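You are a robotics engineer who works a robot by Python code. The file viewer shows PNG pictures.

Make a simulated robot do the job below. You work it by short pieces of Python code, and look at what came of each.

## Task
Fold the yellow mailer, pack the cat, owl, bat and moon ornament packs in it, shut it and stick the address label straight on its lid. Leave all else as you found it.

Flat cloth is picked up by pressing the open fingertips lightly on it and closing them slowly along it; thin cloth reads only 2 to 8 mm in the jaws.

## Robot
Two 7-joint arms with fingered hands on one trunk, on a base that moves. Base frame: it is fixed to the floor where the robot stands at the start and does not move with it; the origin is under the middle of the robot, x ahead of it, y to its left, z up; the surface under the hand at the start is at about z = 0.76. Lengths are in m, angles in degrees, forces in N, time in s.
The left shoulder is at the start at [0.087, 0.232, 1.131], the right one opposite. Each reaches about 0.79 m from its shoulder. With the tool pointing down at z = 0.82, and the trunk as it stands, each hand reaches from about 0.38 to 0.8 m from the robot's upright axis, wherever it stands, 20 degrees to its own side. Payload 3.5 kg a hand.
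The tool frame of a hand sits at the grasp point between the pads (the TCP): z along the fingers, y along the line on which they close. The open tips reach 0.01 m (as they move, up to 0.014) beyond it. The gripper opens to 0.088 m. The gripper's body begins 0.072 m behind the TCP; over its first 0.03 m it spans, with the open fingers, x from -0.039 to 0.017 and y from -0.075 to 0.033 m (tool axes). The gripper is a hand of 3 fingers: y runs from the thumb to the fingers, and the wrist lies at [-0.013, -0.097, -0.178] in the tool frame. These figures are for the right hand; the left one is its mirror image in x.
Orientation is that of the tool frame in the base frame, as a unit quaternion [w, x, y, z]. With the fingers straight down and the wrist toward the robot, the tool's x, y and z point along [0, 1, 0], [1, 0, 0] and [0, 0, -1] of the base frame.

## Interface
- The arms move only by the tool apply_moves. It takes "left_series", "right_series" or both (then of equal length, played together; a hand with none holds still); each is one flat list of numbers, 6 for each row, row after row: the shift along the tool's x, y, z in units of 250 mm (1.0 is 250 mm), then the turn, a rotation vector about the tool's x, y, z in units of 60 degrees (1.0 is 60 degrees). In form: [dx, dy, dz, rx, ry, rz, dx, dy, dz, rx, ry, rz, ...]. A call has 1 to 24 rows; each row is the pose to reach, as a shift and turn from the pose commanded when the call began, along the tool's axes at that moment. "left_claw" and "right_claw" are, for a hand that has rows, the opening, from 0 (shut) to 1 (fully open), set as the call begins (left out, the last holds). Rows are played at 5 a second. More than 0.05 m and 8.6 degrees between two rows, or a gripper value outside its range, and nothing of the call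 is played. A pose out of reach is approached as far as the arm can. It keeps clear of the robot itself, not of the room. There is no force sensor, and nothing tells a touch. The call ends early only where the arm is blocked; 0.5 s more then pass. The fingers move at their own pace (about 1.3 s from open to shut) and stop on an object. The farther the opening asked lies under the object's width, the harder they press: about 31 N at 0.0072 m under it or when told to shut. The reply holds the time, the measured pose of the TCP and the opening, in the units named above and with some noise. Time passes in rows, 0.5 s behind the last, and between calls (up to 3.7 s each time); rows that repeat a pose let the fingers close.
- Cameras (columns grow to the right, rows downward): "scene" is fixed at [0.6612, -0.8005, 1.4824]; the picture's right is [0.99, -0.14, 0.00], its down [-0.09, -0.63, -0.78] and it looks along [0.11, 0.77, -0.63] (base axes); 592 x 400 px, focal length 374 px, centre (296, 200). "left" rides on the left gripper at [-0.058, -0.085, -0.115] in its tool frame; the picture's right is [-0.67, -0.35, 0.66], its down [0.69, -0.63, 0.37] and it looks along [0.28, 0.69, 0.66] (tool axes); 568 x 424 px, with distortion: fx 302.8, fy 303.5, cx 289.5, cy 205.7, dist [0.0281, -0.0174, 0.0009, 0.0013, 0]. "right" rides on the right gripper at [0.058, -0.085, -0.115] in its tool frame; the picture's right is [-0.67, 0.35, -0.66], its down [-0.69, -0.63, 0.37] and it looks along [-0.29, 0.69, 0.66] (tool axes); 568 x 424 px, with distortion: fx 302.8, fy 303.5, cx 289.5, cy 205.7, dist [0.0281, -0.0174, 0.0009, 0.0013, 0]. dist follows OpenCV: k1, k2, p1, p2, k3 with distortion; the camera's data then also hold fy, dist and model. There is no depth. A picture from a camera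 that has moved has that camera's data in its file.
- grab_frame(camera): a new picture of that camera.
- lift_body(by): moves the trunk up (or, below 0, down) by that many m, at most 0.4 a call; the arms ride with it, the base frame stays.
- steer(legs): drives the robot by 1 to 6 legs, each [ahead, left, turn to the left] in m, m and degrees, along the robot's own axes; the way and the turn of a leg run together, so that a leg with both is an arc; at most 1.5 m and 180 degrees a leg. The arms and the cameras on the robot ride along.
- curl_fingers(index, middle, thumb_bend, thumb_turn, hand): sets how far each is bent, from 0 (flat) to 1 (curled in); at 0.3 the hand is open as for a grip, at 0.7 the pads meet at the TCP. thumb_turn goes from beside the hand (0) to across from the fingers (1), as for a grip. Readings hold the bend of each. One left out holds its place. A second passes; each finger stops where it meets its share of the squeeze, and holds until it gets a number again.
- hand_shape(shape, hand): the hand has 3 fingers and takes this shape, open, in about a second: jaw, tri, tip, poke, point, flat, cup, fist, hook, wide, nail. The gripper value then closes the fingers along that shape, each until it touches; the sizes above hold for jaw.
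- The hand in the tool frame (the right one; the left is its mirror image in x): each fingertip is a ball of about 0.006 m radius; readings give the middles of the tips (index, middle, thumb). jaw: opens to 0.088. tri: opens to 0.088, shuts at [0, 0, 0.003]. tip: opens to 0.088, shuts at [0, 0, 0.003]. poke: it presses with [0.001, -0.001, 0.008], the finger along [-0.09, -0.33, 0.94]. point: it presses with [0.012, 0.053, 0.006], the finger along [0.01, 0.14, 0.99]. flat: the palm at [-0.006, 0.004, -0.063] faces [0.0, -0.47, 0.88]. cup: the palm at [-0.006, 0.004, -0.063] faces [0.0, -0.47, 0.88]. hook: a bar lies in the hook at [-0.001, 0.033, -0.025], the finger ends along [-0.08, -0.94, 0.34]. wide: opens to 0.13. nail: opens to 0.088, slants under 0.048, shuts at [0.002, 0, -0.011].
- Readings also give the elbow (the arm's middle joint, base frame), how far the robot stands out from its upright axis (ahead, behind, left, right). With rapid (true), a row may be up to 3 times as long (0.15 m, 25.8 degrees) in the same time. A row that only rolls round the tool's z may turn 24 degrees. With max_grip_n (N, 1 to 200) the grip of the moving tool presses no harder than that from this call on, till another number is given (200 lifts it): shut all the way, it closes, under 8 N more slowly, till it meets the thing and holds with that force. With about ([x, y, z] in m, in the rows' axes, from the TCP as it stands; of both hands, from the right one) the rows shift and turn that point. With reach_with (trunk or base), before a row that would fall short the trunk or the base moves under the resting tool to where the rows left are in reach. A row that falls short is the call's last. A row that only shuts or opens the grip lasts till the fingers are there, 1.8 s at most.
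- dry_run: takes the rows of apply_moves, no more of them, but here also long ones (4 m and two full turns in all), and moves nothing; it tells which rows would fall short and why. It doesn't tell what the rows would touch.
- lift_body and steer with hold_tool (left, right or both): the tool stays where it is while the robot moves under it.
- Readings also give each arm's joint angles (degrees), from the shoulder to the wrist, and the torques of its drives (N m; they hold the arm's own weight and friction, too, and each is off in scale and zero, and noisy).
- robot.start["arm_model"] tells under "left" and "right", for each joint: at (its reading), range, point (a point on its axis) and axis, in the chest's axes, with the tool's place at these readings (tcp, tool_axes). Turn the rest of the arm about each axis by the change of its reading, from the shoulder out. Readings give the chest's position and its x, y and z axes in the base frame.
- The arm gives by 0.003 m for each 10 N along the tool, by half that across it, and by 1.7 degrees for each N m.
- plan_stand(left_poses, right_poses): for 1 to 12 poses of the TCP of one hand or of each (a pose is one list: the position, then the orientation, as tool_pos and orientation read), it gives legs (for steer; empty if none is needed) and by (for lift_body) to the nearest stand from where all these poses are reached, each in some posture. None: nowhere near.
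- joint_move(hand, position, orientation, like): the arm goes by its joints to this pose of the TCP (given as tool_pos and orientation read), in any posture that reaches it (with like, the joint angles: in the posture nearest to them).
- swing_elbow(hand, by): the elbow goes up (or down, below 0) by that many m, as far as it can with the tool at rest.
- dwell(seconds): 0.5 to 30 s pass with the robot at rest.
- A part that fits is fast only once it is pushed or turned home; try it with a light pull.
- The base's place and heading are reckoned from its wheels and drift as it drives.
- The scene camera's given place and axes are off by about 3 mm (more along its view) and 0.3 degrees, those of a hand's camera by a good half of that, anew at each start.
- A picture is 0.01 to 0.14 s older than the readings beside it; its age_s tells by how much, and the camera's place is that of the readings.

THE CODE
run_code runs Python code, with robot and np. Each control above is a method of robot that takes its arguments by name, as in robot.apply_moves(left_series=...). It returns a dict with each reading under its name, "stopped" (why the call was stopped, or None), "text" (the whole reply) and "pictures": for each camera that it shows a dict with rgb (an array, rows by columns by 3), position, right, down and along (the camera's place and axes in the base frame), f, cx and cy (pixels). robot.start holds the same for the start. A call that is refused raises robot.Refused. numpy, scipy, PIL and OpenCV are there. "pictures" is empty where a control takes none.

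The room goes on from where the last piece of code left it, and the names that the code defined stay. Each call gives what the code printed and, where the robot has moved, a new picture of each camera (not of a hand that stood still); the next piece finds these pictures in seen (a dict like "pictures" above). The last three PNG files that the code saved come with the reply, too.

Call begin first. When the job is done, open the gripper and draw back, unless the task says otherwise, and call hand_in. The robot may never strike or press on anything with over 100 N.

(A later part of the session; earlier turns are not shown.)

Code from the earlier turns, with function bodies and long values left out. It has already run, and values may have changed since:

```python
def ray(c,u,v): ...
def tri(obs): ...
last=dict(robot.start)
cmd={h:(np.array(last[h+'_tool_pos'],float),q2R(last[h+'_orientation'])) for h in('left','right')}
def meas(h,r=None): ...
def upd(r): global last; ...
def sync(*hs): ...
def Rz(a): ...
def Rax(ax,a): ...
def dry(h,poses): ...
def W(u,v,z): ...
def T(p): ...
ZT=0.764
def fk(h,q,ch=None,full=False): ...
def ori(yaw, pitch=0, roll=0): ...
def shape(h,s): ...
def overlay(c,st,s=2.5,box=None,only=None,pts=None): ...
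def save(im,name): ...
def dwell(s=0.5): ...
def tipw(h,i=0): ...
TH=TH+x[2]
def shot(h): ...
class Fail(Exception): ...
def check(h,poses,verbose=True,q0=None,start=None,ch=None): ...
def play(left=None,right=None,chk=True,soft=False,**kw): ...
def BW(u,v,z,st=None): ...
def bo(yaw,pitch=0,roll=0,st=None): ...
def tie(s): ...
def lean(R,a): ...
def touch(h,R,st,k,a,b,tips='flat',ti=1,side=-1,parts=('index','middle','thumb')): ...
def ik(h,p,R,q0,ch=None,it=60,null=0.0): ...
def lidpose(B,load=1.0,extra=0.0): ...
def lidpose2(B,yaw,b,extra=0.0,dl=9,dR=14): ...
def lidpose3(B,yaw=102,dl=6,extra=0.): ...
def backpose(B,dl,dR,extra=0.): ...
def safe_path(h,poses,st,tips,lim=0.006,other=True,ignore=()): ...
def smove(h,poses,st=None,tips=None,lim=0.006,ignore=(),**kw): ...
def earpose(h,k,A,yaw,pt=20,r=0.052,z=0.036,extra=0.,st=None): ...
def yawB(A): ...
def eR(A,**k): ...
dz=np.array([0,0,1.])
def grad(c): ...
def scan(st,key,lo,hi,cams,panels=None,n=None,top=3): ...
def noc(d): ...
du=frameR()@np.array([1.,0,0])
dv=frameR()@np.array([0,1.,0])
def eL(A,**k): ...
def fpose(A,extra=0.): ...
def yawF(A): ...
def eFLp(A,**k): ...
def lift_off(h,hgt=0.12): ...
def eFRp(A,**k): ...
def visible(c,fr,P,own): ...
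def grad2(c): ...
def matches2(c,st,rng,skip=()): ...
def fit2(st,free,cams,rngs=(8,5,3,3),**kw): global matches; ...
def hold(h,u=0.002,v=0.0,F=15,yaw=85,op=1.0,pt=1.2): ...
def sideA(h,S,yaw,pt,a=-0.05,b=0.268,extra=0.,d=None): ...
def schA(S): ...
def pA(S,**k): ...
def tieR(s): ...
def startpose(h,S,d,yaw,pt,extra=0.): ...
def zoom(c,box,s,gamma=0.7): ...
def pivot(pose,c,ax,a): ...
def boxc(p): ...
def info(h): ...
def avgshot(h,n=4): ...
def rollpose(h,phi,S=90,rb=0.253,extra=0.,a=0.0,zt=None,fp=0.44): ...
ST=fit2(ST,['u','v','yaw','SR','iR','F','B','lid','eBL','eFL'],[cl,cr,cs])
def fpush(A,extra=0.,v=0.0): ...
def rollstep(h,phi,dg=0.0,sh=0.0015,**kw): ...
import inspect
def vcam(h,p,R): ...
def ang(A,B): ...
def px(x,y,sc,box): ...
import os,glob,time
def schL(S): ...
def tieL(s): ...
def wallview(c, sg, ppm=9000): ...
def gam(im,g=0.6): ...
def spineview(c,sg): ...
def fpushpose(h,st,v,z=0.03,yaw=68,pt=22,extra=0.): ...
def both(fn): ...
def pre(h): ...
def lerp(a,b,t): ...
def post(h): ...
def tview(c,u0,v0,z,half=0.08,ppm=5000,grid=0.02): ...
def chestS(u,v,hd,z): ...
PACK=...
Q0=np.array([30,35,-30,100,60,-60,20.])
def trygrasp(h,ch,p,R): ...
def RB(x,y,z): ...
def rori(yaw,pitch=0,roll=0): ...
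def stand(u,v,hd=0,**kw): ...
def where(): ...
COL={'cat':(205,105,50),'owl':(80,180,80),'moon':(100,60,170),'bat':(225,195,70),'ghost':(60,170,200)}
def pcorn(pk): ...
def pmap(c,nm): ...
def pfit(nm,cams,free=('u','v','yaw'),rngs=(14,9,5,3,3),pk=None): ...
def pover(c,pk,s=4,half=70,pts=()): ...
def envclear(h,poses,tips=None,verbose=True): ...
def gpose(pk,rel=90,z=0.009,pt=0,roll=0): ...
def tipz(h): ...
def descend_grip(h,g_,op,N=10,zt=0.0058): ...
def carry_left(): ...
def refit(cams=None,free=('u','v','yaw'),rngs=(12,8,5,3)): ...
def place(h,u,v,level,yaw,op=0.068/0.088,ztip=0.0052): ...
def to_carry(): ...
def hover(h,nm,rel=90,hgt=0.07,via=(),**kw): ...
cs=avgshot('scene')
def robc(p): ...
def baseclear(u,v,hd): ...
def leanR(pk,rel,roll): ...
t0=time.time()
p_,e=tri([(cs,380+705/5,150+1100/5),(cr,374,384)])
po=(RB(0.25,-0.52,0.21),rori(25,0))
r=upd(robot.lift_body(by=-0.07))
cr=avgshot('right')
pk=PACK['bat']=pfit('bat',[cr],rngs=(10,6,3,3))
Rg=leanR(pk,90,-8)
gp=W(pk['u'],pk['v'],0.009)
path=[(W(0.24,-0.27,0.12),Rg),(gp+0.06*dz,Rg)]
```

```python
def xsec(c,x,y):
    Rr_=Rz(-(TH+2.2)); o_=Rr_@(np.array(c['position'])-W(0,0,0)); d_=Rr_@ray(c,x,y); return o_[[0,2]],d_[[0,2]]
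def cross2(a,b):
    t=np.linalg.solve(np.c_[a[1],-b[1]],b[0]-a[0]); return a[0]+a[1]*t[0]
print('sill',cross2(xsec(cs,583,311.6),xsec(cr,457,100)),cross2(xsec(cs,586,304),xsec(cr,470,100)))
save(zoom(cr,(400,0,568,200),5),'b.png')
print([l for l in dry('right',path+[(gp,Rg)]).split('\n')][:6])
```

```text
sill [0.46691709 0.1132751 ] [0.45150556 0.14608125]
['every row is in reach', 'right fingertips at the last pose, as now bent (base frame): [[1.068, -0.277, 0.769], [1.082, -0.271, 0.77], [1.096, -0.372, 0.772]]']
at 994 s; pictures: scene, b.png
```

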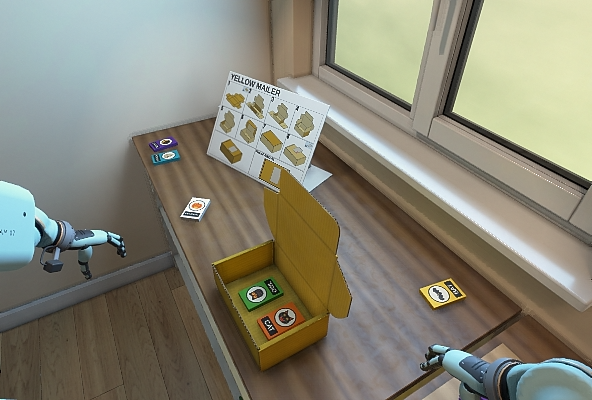

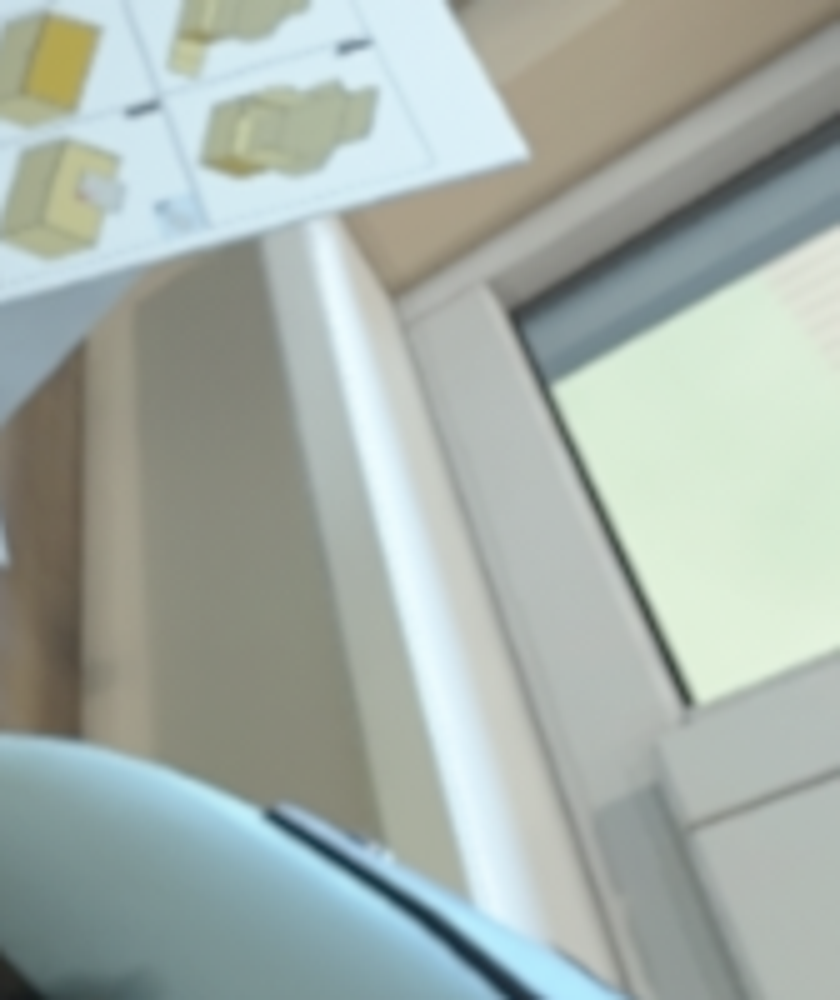

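```python
play(right=path,rc=1.0,step=0.02,dang=5); print(T(np.array(last['right_elbow'])).round(3)); dwell(0.5)
cr=avgshot('right'); pk=PACK['bat']=pfit('bat',[cr],rngs=(20,14,9,6,3,3)); save(overlay(cr,ST,2,only=[],pts=list(pcorn(pk))),'a.png')
```

```text
right T [ 0.3625 -0.1658  0.0691] err mm [ 2.2 -0.5  0.1] ang 0.3 gap 0.0824 J [35, 78, -10, 53, 120, -73, -36]
[ 0.09  -0.408  0.251]
bat n 159 med 0.28 {'u': np.float64(346.1), 'v': np.float64(-157.6), 'yaw': np.float64(-6.1)}
at 998 s; pictures: scene, right, a.png
```

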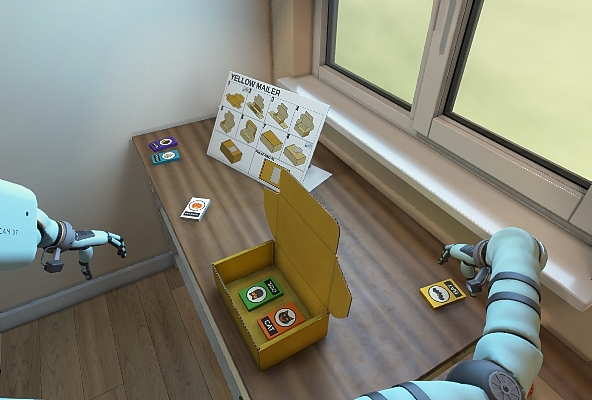

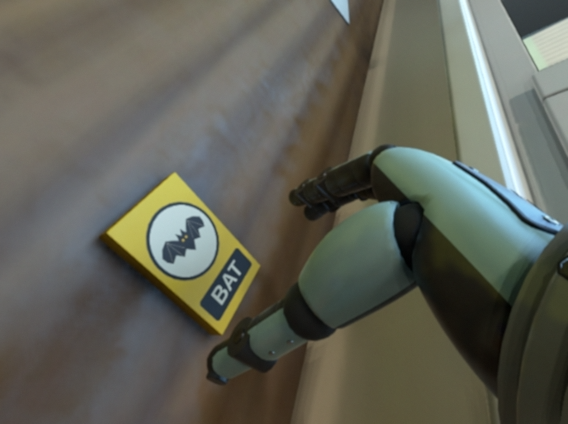

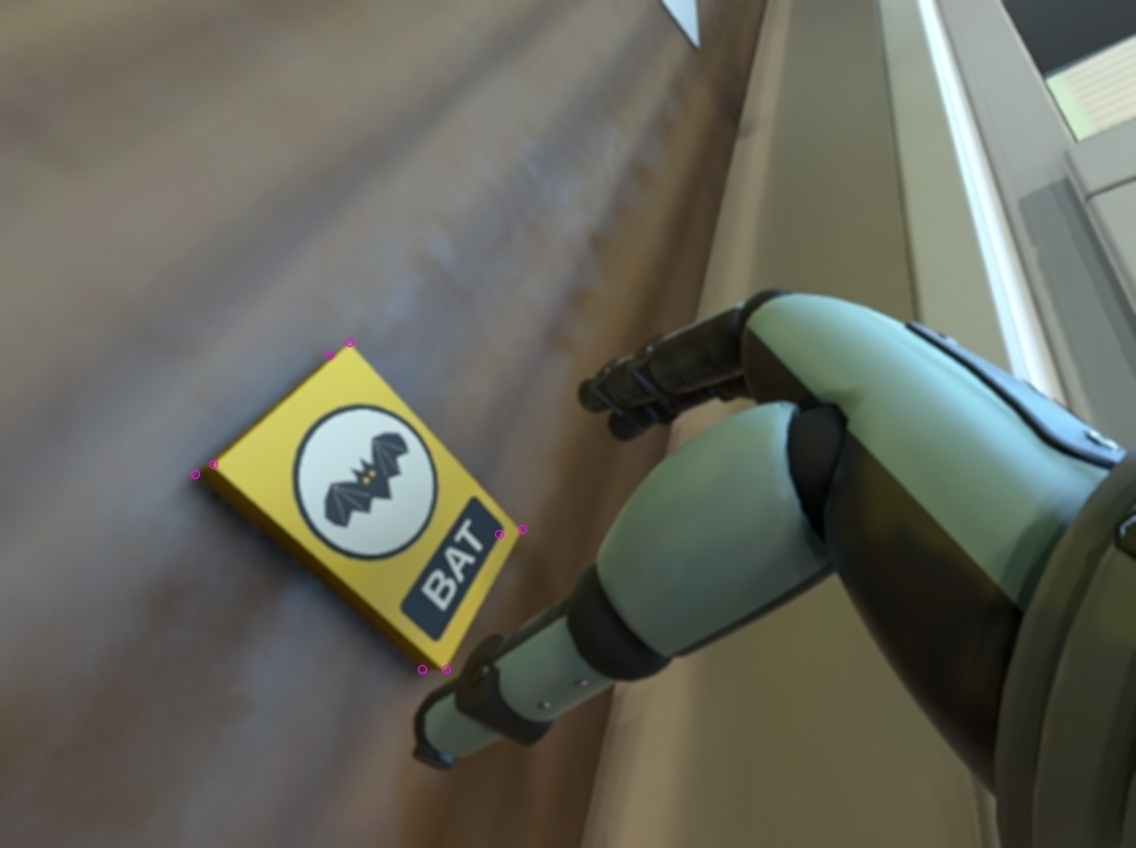

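```python
Rg=leanR(pk,90,-4); gp=W(pk['u'],pk['v'],0.009); print(dry('right',[(gp+0.03*dz,Rg),(gp,Rg)]).split('\n')[0])
descend_grip('right',(gp,Rg),0.078/0.088); zt_=tipz('right')[:,2].mean()
p,R=cmd['right']; play(right=[(p+0.03*dz,R)],step=0.006,quiet=True); dwell(0.5); print(last['right_finger_gap'])
if not 0.044<last['right_finger_gap']<0.058: raise Fail('grip')
smove('right',[(W(0.25,-0.27,0.11),R),(W(0.14,-0.36,0.14),R)],lim=0.04,step=0.02,quiet=True); print(last['right_finger_gap'],last['right_joint angles'])
```

```text
every row is in reach
tips [[0.3462, -0.1125, 0.0067], [0.3593, -0.1143, 0.0079], [0.3406, -0.2039, 0.0072]]
gap 0.0503 [[0.3449, -0.127, 0.007], [0.3585, -0.1293, 0.0078], [0.3417, -0.1921, 0.0066]]
0.0503
Traceback (most recent call last):
  File "code167", line 5, in <module>
    smove('right',[(W(0.25,-0.27,0.11),R),(W(0.14,-0.36,0.14),R)],lim=0.04,step=0.02,quiet=True); print(last['right_finger_gap'],last['right_joint angles'])
    ~~~~~^^^^^^^^^^^^^^^^^^^^^^^^^^^^^^^^^^^^^^^^^^^^^^^^^^^^^^^^^^^^^^^^^^^^^^^^^^^^^^^^^^^^^^^
  File "code48", line 12, in smove
    safe_path(h,poses,st or ST,tips,lim,ignore=ignore); return play(**{h:poses},**kw)
    ~~~~~~~~~^^^^^^^^^^^^^^^^^^^^^^^^^^^^^^^^^^^^^^^^^
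  File "code48", line 10, in safe_path
    if worst: raise Fail('clearance %s %s'%(h,worst))
              ^^^^^^^^^^^^^^^^^^^^^^^^^^^^^^^^^^^^^^^
Fail: clearance right {'thumb-table': 39, 'index-table': 39, 'middle-table': 40}
at 1007 s; pictures: scene, right
```

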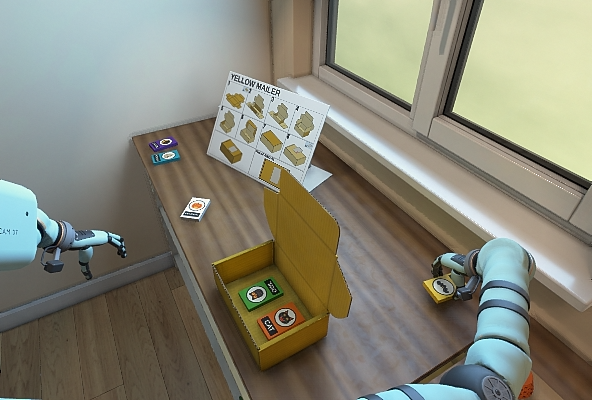

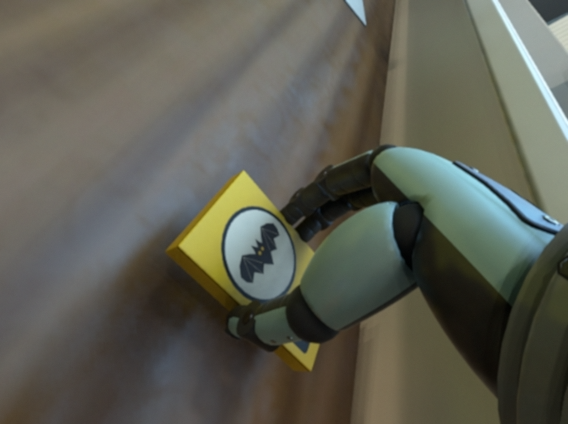

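```python
smove('right',[(W(0.25,-0.27,0.11),R),(W(0.14,-0.36,0.13),R)],lim=0.03,step=0.02,quiet=True); print(last['right_finger_gap'],last['right_joint angles'])
r=upd(robot.lift_body(by=0.07)); sync(); print(r['stopped'],r['chest position'])
stand(-0.65,-0.32,60.8); stand(-0.65,-0.32,0); print(where(),last['right_finger_gap'])
ROLLB=Rax(dv*0+du,0)
Rrel=ori(pk['yaw']+90,0).T@Rg   # tilt of the hand against the level pack
po=(RB(0.50,-0.20,0.17),rori(70,0)@Rrel); check('right',[po]); play(right=[po],dang=6,step=0.025,quiet=False)
```

```text
0.0501 [-48.5, 57.1, 65.2, 117.2, 126.5, -79.2, -17.4]
None [0.369, -0.734, 1.1478]
None [0.1843, -0.8085, 80.6] [0.593, 0.255, 0.508, 0.633]
None [0.1846, -0.8119, 18.2] [0.593, 0.251, 0.508, 0.633]
[-0.649 -0.322 -1.567] 0.0499
check right min margin 21 at [-21.  71.  35. 123. 115. -80.  -3.] max err 0.0000 end [ 49.  58. -30. 104. 110. -84.  -5.]
  right T [-0.1524 -0.535   0.1701] err mm [2.7 0.1 0.1] ang 0.3 gap 0.0503 J [50, 61, -34, 104, 110, -80, -6]
at 1023 s; pictures: scene, right, left
```

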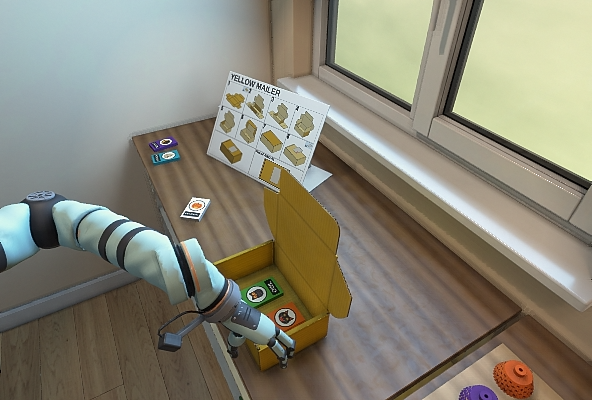

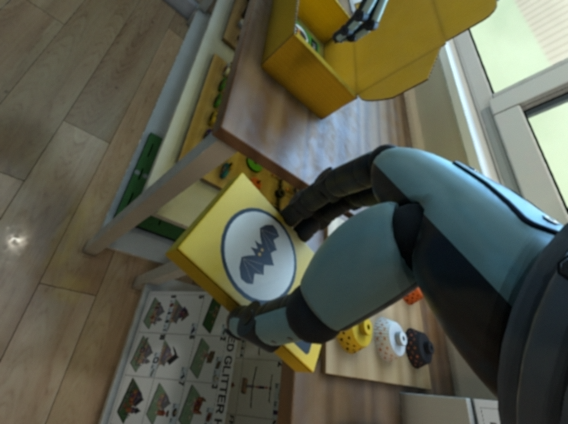

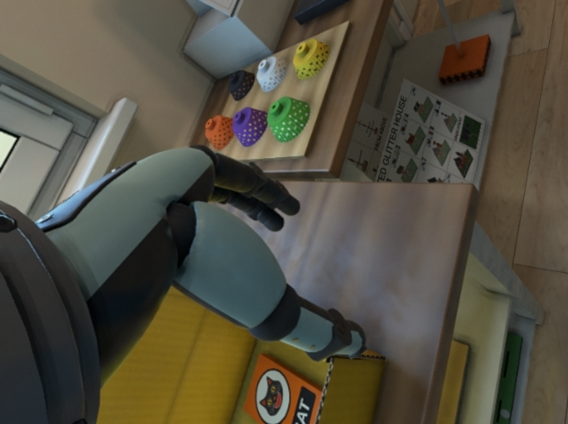

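```python
stand(-0.65,0.02,0); stand(-0.58,0.02,0); print(where())
cams=refit(rngs=(20,14,8,5,3)); save(np.hstack([overlay(k,ST,1.5) for k in cams]),'a.png')
def place(h,u,v,level,yaw,op=0.068/0.088,ztip=0.0052,Rrel=np.eye(3)):
    R=bo(yaw,0)@Rrel; k=h[0]+'c'; zt=ztip+0.002+level*0.0125+0.0002; tl=np.array(last[h+'_fingertips'])*[1 if h=='right' else -1,1,1]
    z0=zt+tl[:,2].mean()
    smove(h,[(BW(u,v,0.125),R),(BW(u,v,z0+0.008),R)],tips=tl,quiet=True,lim=0.004,step=0.02,dang=6); dwell(0.5)
    e=BW(u,v,0)-meas(h)[0]; e[2]=zt-tipz(h)[:,2].mean()
    play(**{h:[(cmd[h][0]+e,R)]},step=0.003,quiet=True); dwell(0.5); print('tips',[boxc(tipw(h,i)).round(4).tolist() for i in range(3)],last[h+'_finger_gap'])
    play(**{h:[cmd[h]]*3,k:op},quiet=True); dwell(0.5)
    p=cmd[h][0]; play(**{h:[(p+0.02*dz,R)]},step=0.006,quiet=True); play(**{h:[(np.r_[p[:2],ZT+0.13],R)]},quiet=True)
def inbox(u,v,level,yaw=0): q=T(BW(u,v,0)); return dict(u=q[0],v=q[1],yaw=ST['yaw']+yaw,z=level*0.0125)
COL['cat']=(205,105,50)
```

```text
None [0.0692, -0.4866, 19.8] [0.593, 0.255, 0.51, 0.541]
None [0.1351, -0.4666, 19.7] [0.593, 0.248, 0.51, 0.541]
[-0.579  0.02  -0.067]
fit n=587 med 0.53 u=-26.6(0.1) v=-12.1(0.1) yaw=2.1(0.0)
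at 1027 s; pictures: scene, right, left, a.png
```

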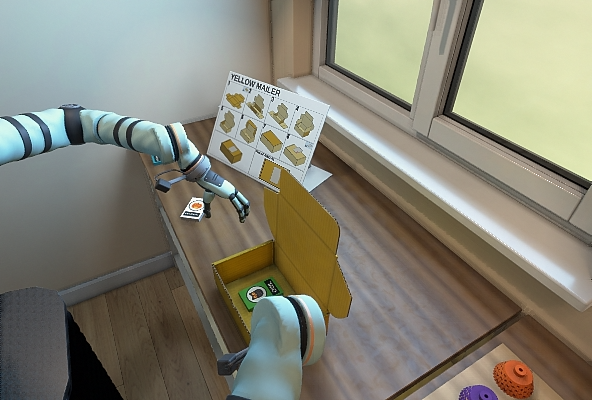

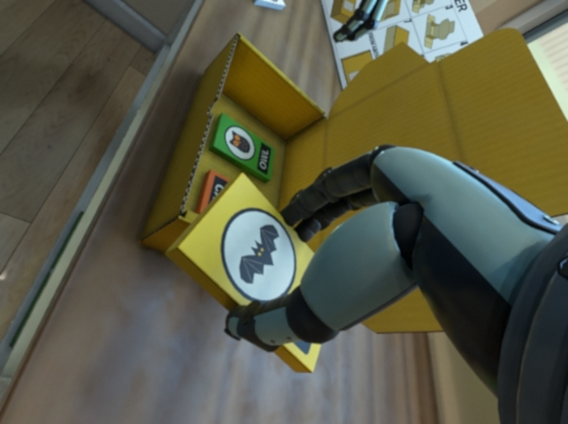

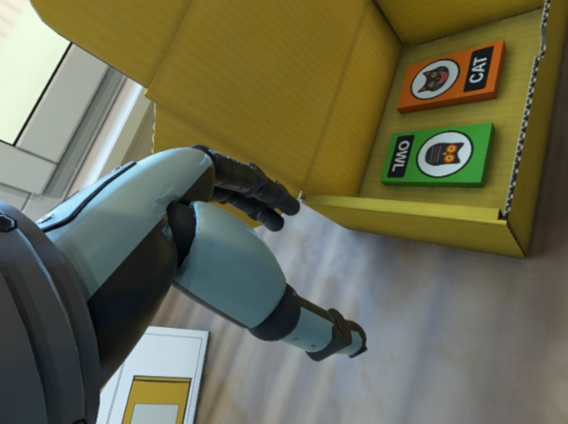

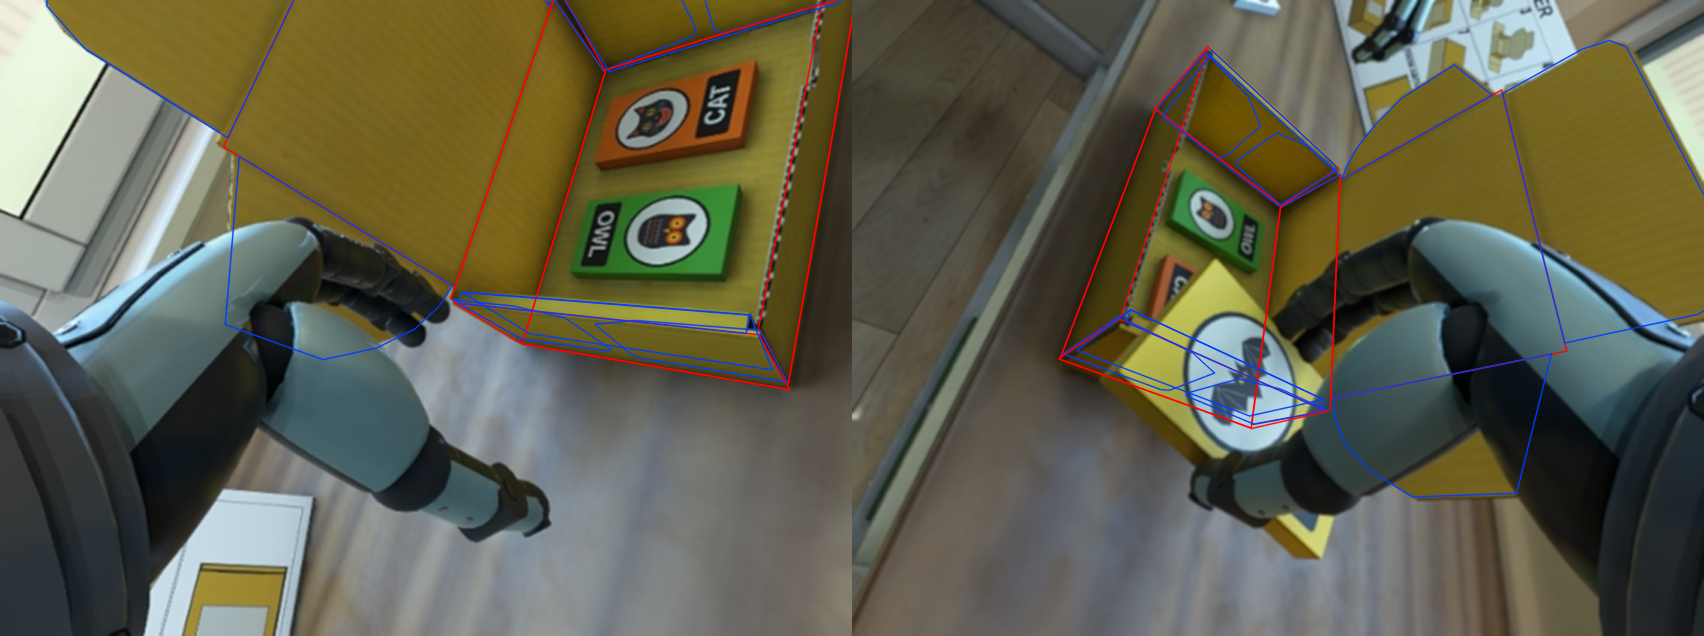

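```python
IN={}
for nm,vv in(('cat',-0.043),('owl',0.043)):
    k=pfit(nm,[cams[0]],pk=inbox(0.005,vv,0),rngs=(8,5,3,3)); IN[nm]=(boxc(W(k['u'],k['v'],0))[:2],k['yaw']-ST['yaw']); print(IN[nm])
(u_,v_),yw=IN['cat']
smove('right',[(BW(-0.02,-0.09,0.14),bo(85,0)@Rrel)],quiet=True,lim=0.02)
place('right',u_,v_,1,90+yw,ztip=zt_-0.001,Rrel=Rrel)
```

```text
cat n 76 med 0.53 {'u': np.float64(-16.3), 'v': np.float64(-59.6), 'yaw': np.float64(3.4)}
(array([ 0.00849374, -0.04788719]), 1.2377559529944029)
owl n 107 med 0.25 {'u': np.float64(-25.0), 'v': np.float64(27.1), 'yaw': np.float64(2.9)}
(array([0.00313097, 0.03912871]), 0.7768879815696219)
tips [[0.0021, -0.0187, 0.021], [0.0166, -0.018, 0.0235], [0.0095, -0.0819, 0.0226]] 0.0496
at 1037 s; pictures: scene, right
```

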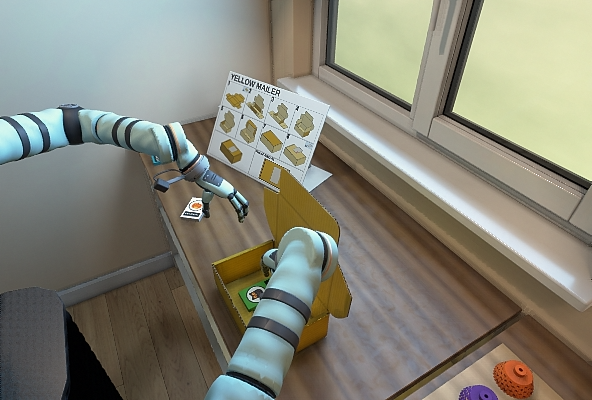

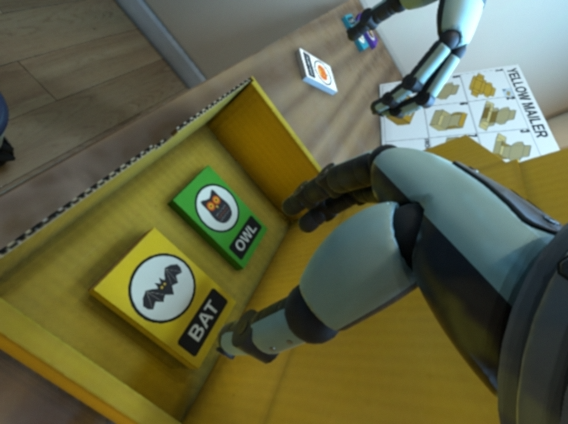

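```python
smove('right',[(BW(-0.03,-0.09,0.17),bo(80,5)),(RB(0.47,-0.20,0.19),rori(50,15))],quiet=True,lim=0.02,step=0.025,dang=6)
smove('left',[(RB(0.52,0.17,0.15),rori(-25,0))],quiet=True,lim=0.02)
r=upd(robot.swing_elbow(hand='left',by=-0.16)); print(r['stopped'],r['stands out'],T(np.array(r['left_elbow'])).round(3),r['left_joint angles'])
shape('left','wide'); dwell(1.5); print(last['left_finger_gap'],last['left_fingertips'])
for g in(0.85,0.75,0.68):
    play(left=[cmd['left']]*3,lc=g,quiet=True); dwell(0.7); print(g,last['left_finger_gap'],last['left_fingertips'])
PACK['moon']=dict(u=-0.073,v=0.822,yaw=8.3)
for sd in[(u,v,hd,1.148) for u in(-0.66,-0.60) for v in(0.36,0.42) for hd in(0,12)]:
    b=trygrasp('left',chestS(*sd),*gpose(PACK['moon'],0))
    if b: print(sd,round(b[0]),b[1].round(0),b[2].round(2))
```

```text
None [0.582, 0.248, 0.419, 0.578] [-0.34   0.365  0.161] [37.2, 27.3, -9.8, 112.5, 72.7, -115.0, 47.2]
left wide [0.14, 0.17, 0.0, 1.0] [[-0.0047, 0.0678, -0.0113], [0.0095, 0.0689, -0.01], [0.0009, -0.0697, -0.0107]] 0.1285
0.1296 [[-0.0047, 0.0714, -0.0121], [0.0088, 0.0704, -0.0107], [-0.0001, -0.0706, -0.0135]]
0.85 0.1104 [[-0.0055, 0.0605, -0.0055], [0.0092, 0.0613, -0.0035], [0.0, -0.0611, -0.0048]]
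0.75 0.0972 [[-0.0054, 0.0534, -0.0009], [0.0095, 0.0547, 0.0012], [-0.0001, -0.0552, -0.0009]]
0.68 0.0889 [[-0.0059, 0.0503, 0.0025], [0.0097, 0.0514, 0.0037], [-0.0003, -0.0516, 0.0008]]
(-0.66, 0.36, 0, 1.148) 63 [ 32.  50. -14.  69.  61. -61.  29.] [-0.46  0.81  0.21]
(-0.66, 0.36, 12, 1.148) 50 [ 53.  39. -32.  52.  63. -55.  24.] [-0.45  0.79  0.23]
(-0.66, 0.42, 0, 1.148) 55 [ 32.  46. -16.  77.  54. -67.  41.] [-0.46  0.85  0.2 ]
(-0.66, 0.42, 12, 1.148) 58 [ 50.  35. -30.  62.  54. -62.  36.] [-0.46  0.83  0.21]
(-0.6, 0.36, 0, 1.148) 48 [ 19.  55. -11.  85.  60. -62.  37.] [-0.46  0.84  0.21]
(-0.6, 0.36, 12, 1.148) 58 [ 38.  42. -21.  74.  58. -65.  31.] [-0.46  0.81  0.2 ]
(-0.6, 0.42, 0, 1.148) 40 [ 20.  50. -13.  93.  54. -70.  48.] [-0.45  0.88  0.19]
(-0.6, 0.42, 12, 1.148) 51 [ 37.  38. -23.  81.  52. -71.  42.] [-0.46  0.85  0.18]
at 1051 s; pictures: scene, right, left
```

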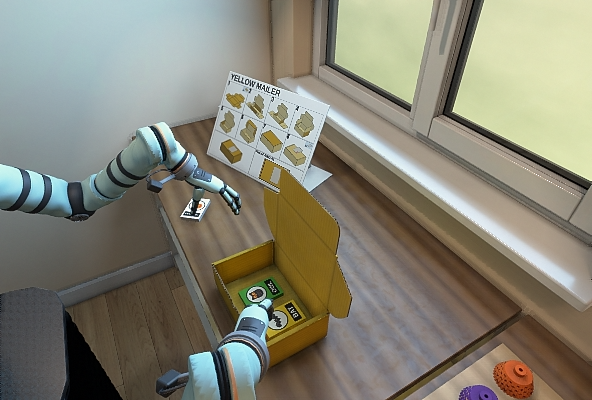

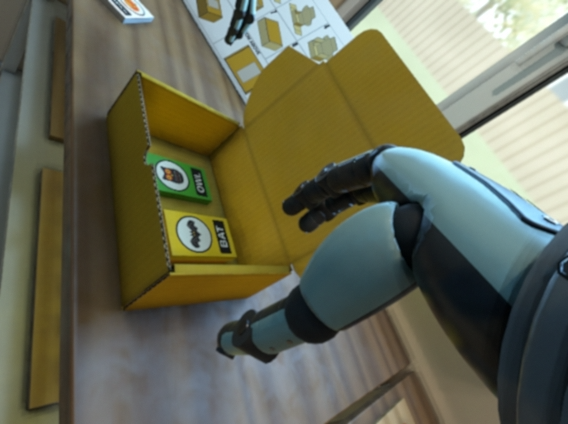

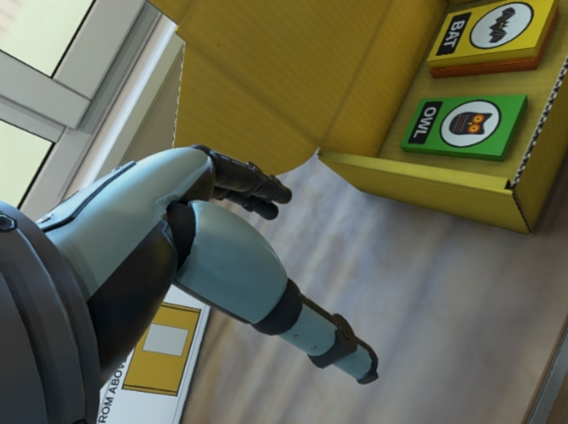

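```python
stand(-0.62,0.33,10); print(where(),T(np.array(last['left_elbow'])).round(3))
WT=np.array([[0.0055,0.058,-0.003],[-0.009,0.058,-0.002],[0,-0.058,-0.003]])
g_=gpose(PACK['moon'],0); path=[(g_[0]+0.07*dz,g_[1])]
ok,_=check('left',path+[g_]); w=envclear('left',path+[g_],WT)
if min(w.values())<0.03: raise Fail('env')
play(left=path,lc=0.81,step=0.025,dang=6,quiet=True); dwell(0.5); print(T(np.array(last['left_elbow'])).round(3),last['left_joint angles'],last['left_finger_gap'])
cl=avgshot('left'); PACK['moon']=pfit('moon',[cl],rngs=(18,12,8,5,3,3)); save(overlay(cl,ST,2,only=[],pts=list(pcorn(PACK['moon']))),'a.png')
```

```text
None [-0.0128, -0.1883, 29.9] [0.584, 0.259, 0.418, 0.579]
[-0.624  0.332 10.133] [-0.448  0.72   0.159]
check left min margin 36 at [  37.   31.   -9.  108.   71. -109.   44.] max err 0.0000 end [ 39.  36.  -6.  63.  56. -67.  16.]
env left {'wall': 0.077, 'card': 0.132, 'disp': 0.177, 'elbow': 0.057} [ 39.  34.  -3.  63.  54. -68.  15.]
[-0.446  0.757  0.197] [40.4, 35.6, 2.5, 72.4, 58.2, -83.6, 21.7] 0.1067
moon n 155 med 0.27 {'u': np.float64(-71.9), 'v': np.float64(822.7), 'yaw': np.float64(9.1)}
at 1057 s; pictures: scene, right, left, a.png
```

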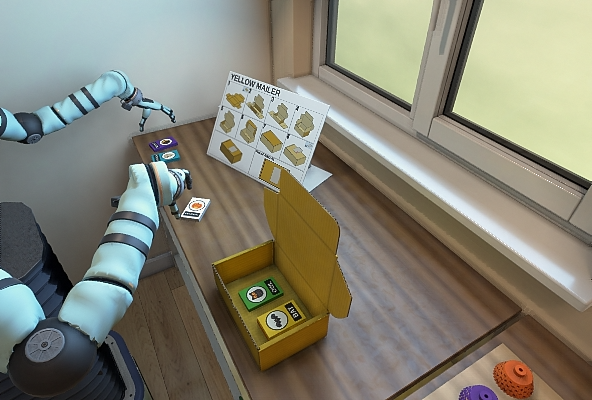

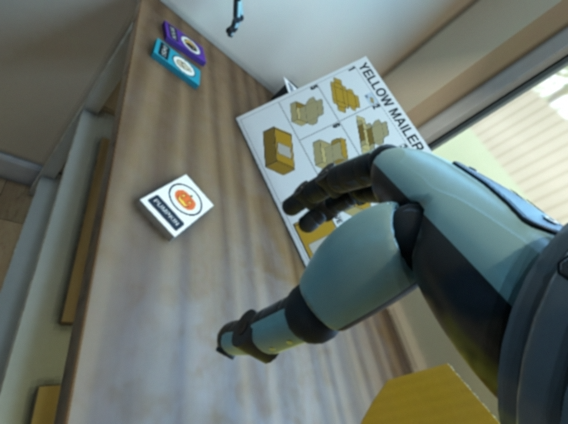

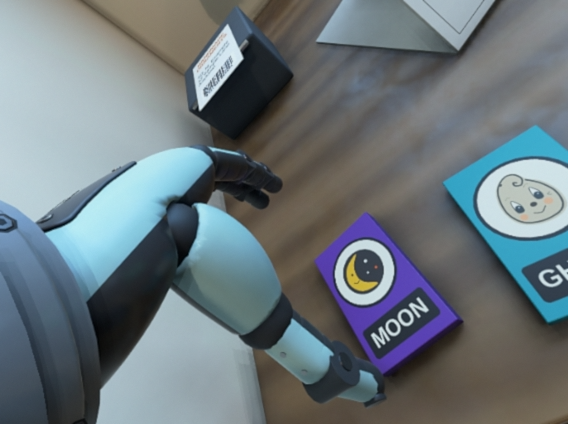

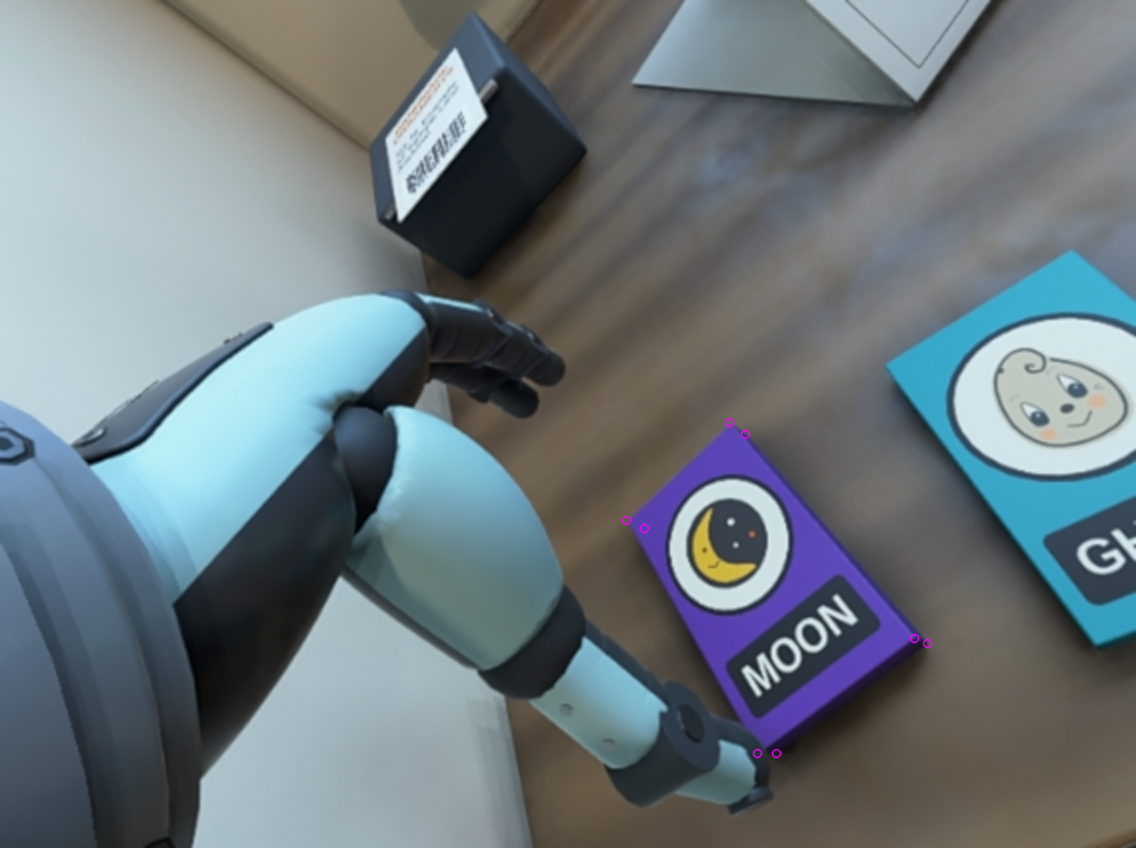

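```python
LAB3=cl
k=pfit('moon',[cl],free=('u','v','yaw','L','Wd'),rngs=(4,3,3)); PACK['moon']=k
descend_grip('left',gpose(PACK['moon'],0),0.80,zt=0.0108); zt_=tipz('left')[:,2].mean()
p,R=cmd['left']; play(left=[(p+0.03*dz,R)],step=0.006,quiet=True); dwell(0.5); print(last['left_finger_gap'],last['left_fingertips'])
```

```text
moon n 155 med 0.01 {'u': np.float64(-72.0), 'v': np.float64(822.7), 'yaw': np.float64(9.1), 'L': np.float64(87.7), 'Wd': np.float64(55.0)}
tips [[-0.0144, 0.8259, 0.0099], [-0.0158, 0.8403, 0.0098], [-0.1288, 0.8135, 0.012]]
gap 0.0805 [[-0.0238, 0.8228, 0.007], [-0.0272, 0.8371, 0.0074], [-0.1219, 0.813, 0.0096]]
0.0453 [[-0.0056, 0.0281, 0.0025], [0.0098, 0.0201, 0.0032], [0.0, -0.033, 0.003]]
at 1066 s; pictures: scene, left
```

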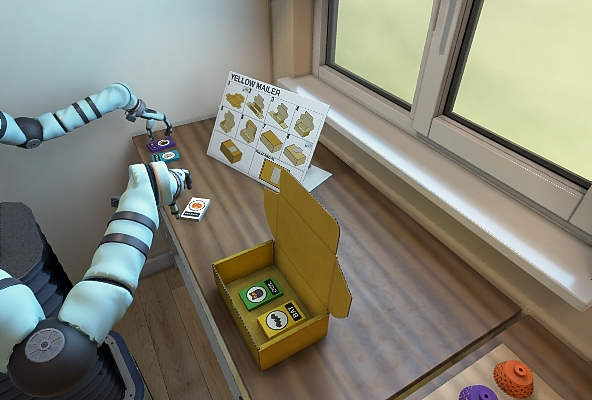

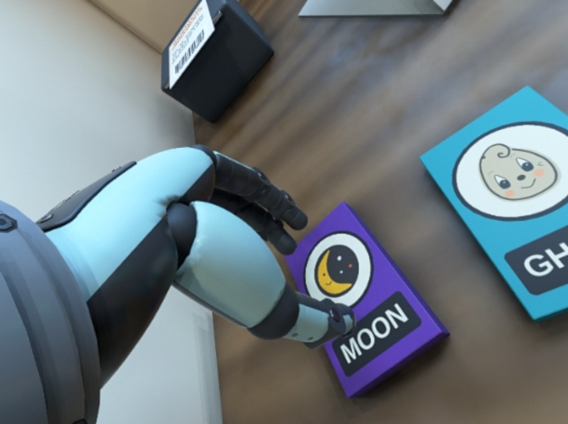

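```python
play(left=[(cmd['left'][0]+0.02*dz,cmd['left'][1])]*4,lc=0.80,quiet=True); dwell(1.0)
cl=avgshot('left'); PACK['moon']=pfit('moon',[cl],rngs=(10,6,3,3))
g_=gpose(PACK['moon'],0,pt=1.2)
play(left=[(g_[0]+0.02*dz,g_[1]),(g_[0]+0.003*dz,g_[1])],step=0.008,quiet=True); dwell(0.5)
e=g_[0]-meas('left')[0]; e[2]=0.0075-tipz('left')[:,2].mean()
play(left=[(cmd['left'][0]+e,g_[1])],step=0.003,quiet=True); dwell(0.5); print(tipz('left').round(4).tolist())
play(left=[cmd['left']]*4,lc=0.66,quiet=True,max_grip_n=8); dwell(0.5); print(last['left_finger_gap'],tipz('left').round(4).tolist())
play(left=[cmd['left']]*3,lc=0.58,quiet=True,max_grip_n=8); dwell(0.8); print(last['left_finger_gap'],tipz('left').round(4).tolist())
```

```text
moon n 150 med 0.25 {'u': np.float64(-80.4), 'v': np.float64(820.8), 'yaw': np.float64(8.7)}
[[-0.025, 0.8243, 0.0089], [-0.0255, 0.839, 0.0064], [-0.1388, 0.8128, 0.0075]]
0.0912 [[-0.0286, 0.8231, 0.0035], [-0.0304, 0.8371, 0.0039], [-0.1302, 0.8128, 0.0029]]
0.0834 [[-0.0297, 0.8229, 0.0048], [-0.032, 0.8366, 0.0028], [-0.1291, 0.8126, 0.0032]]
at 1077 s; pictures: scene, left
```

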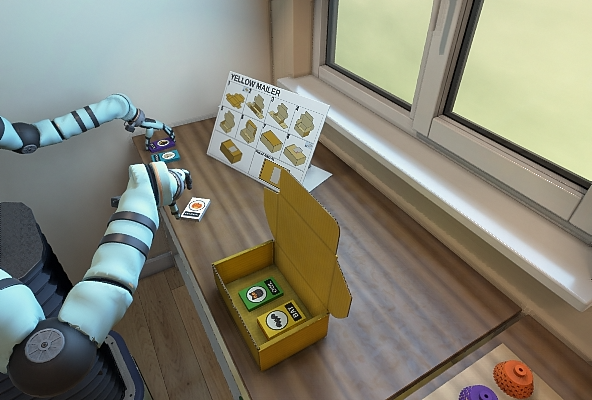

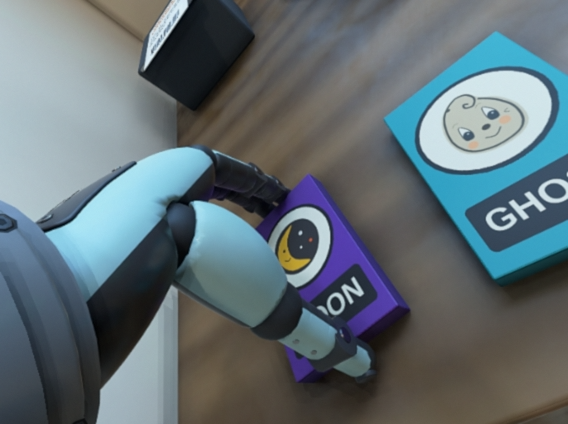

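```python
zt_=tipz('left')[:,2].mean(); p,R=cmd['left']; play(left=[(p+0.015*dz,R)],step=0.003,quiet=True); 
ims=[]
for i in range(3):
    dwell(1.5); print(last['left_finger_gap'],last['left_fingertips']); ims.append(zoom(shot('left'),(230,150,430,410),3))
save(np.hstack(ims),'a.png')
```

```text
0.0814 [[-0.0049, 0.0493, 0.0024], [0.0091, 0.0477, 0.0026], [0.0001, -0.0502, 0.0014]]
0.0811 [[-0.0049, 0.0493, 0.0024], [0.0091, 0.0477, 0.0026], [0.0006, -0.0497, 0.002]]
0.0869 [[-0.0047, 0.0483, 0.003], [0.0095, 0.0479, 0.0039], [-0.0005, -0.0509, 0.0015]]
at 1083 s; pictures: scene, left, a.png
```

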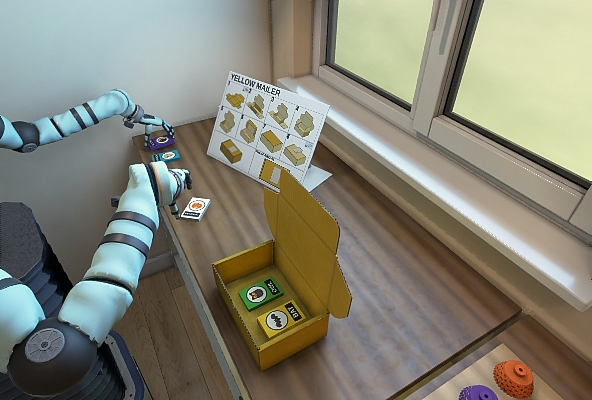

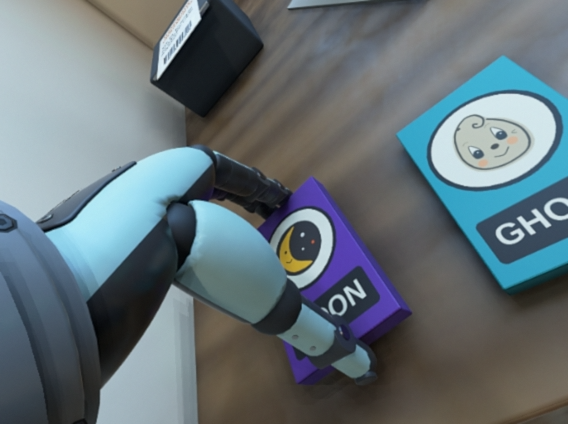

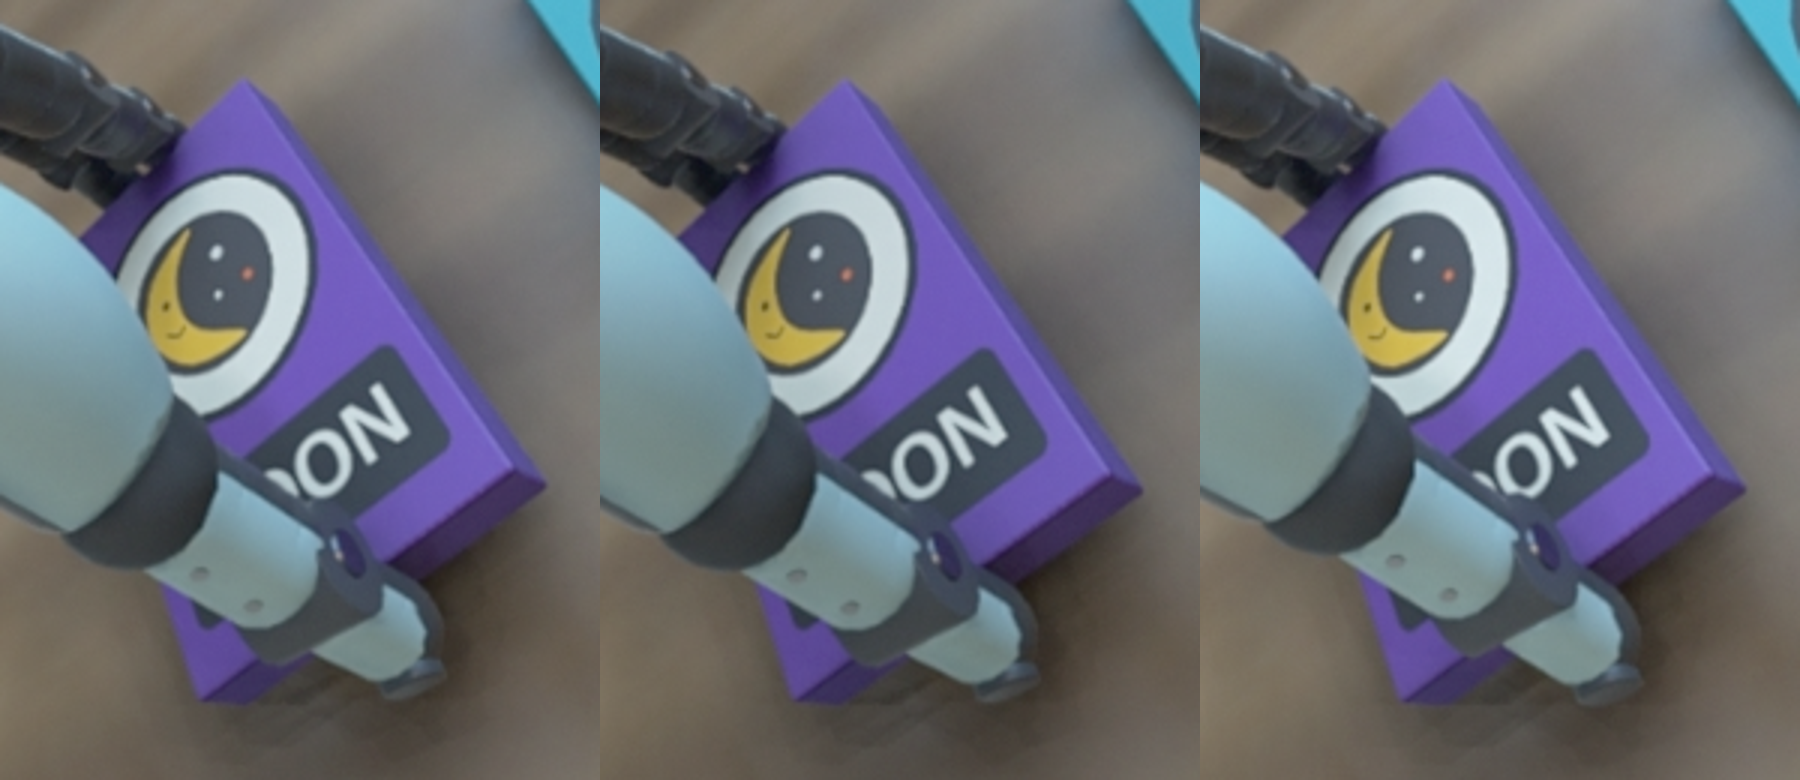

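```python
p,R=cmd['left']; z0=p[2]-0.015; R2=ori(-35,1.2); tgt=W(-0.05,0.575,0); 
path=[(np.r_[p[:2],z0+0.028],R),(np.r_[tgt[:2],z0+0.028],R2),(np.r_[tgt[:2],z0+0.010],R2),(np.r_[tgt[:2],z0+0.001],R2)]
w=envclear('left',path)
if min(w.values())<0.025: raise Fail('env')
play(left=path,step=0.025,dang=5,quiet=True); print(last['left_finger_gap'],tipz('left').round(4).tolist())
play(left=[cmd['left']]*3,lc=0.82,quiet=True); dwell(0.5)
play(left=[(cmd['left'][0]+0.07*dz,R2)],step=0.015,quiet=True); shape('left','jaw'); dwell(1.0)
PACK['moon'].update(u=-0.05,v=0.575,yaw=-35); cl=avgshot('left'); PACK['moon']=pfit('moon',[cl],rngs=(14,9,6,3,3)); save(overlay(cl,ST,2,only=[],pts=list(pcorn(PACK['moon']))),'a.png')
```

```text
env left {'wall': 0.08, 'card': 0.072, 'disp': 0.185, 'elbow': 0.061} [ 44.  20. -16.  69.  67. -75.  -7.]
0.0821 [[-0.0136, 0.5446, 0.0047], [-0.0052, 0.5554, 0.0035], [-0.0916, 0.6047, 0.0041]]
left jaw [0.31, 0.3, 0.25, 0.98] [[-0.0051, 0.0497, 0.0026], [0.0093, 0.0509, 0.0028], [-0.0001, -0.0515, 0.0011]] 0.0858
moon n 147 med 0.50 {'u': np.float64(-52.2), 'v': np.float64(578.0), 'yaw': np.float64(-35.7)}
at 1092 s; pictures: scene, left, a.png
```

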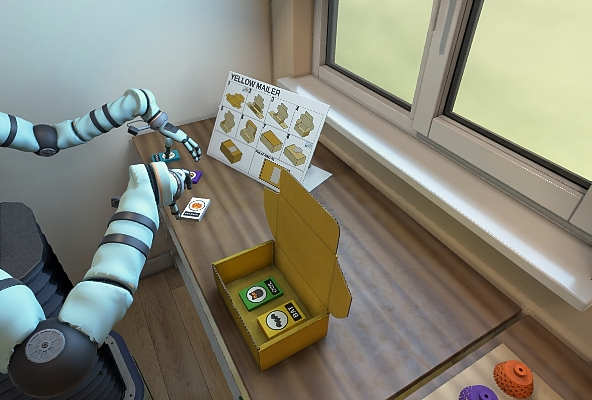

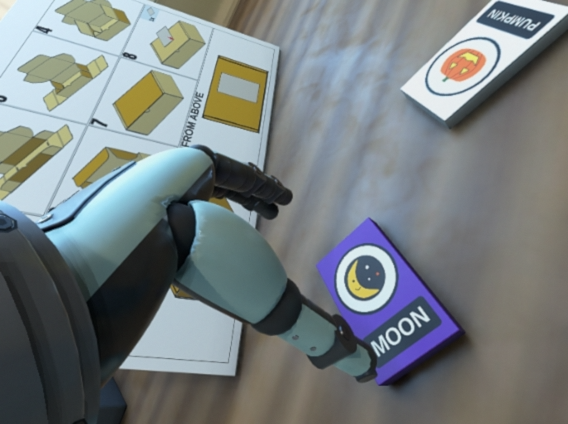

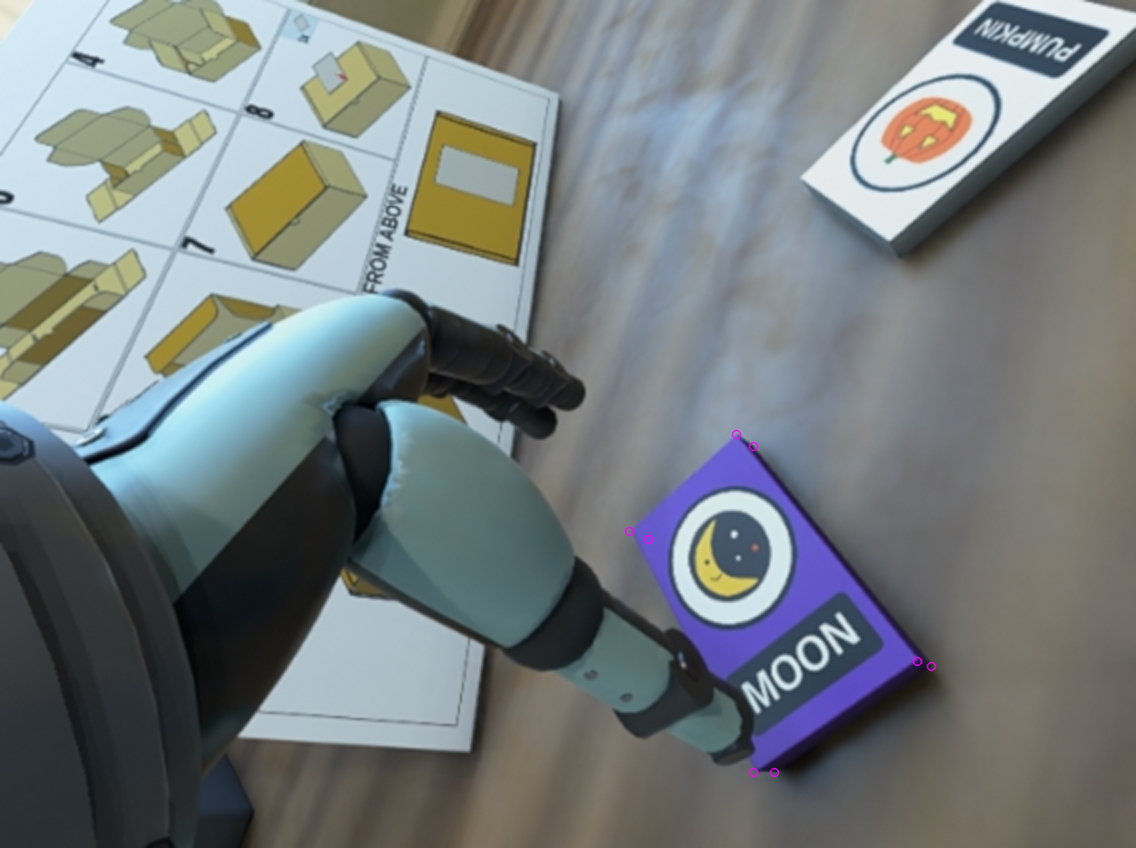

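```python
CARD1=avgshot('left',8)
stand(-0.62,0.24,0); print(where())
cl=hover('left','moon',via=[(W(-0.07,0.57,0.10),ori(10,0))])
```

```text
None [0.0244, -0.275, 19.9] [0.66, 0.255, 0.381, 0.579]
[-0.619  0.238  0.133]
check left min margin 40 at [  37.   22.   -3.   91.   34. -124.  101.] max err 0.0000 end [  33.   22.   -8.   83.   26. -109.   99.]
env left {'wall': 0.308, 'card': 0.09, 'disp': 0.254, 'elbow': 0.239} [  33.   20.   -4.   83.   23. -108.   96.]
[-0.378  0.537  0.136] [36.6, 14.8, 4.5, 92.0, 24.8, -122.3, 92.8]
moon n 129 med 0.49 {'u': np.float64(-49.3), 'v': np.float64(574.1), 'yaw': np.float64(-35.5)}
at 1104 s; pictures: scene, right, left, a.png
```

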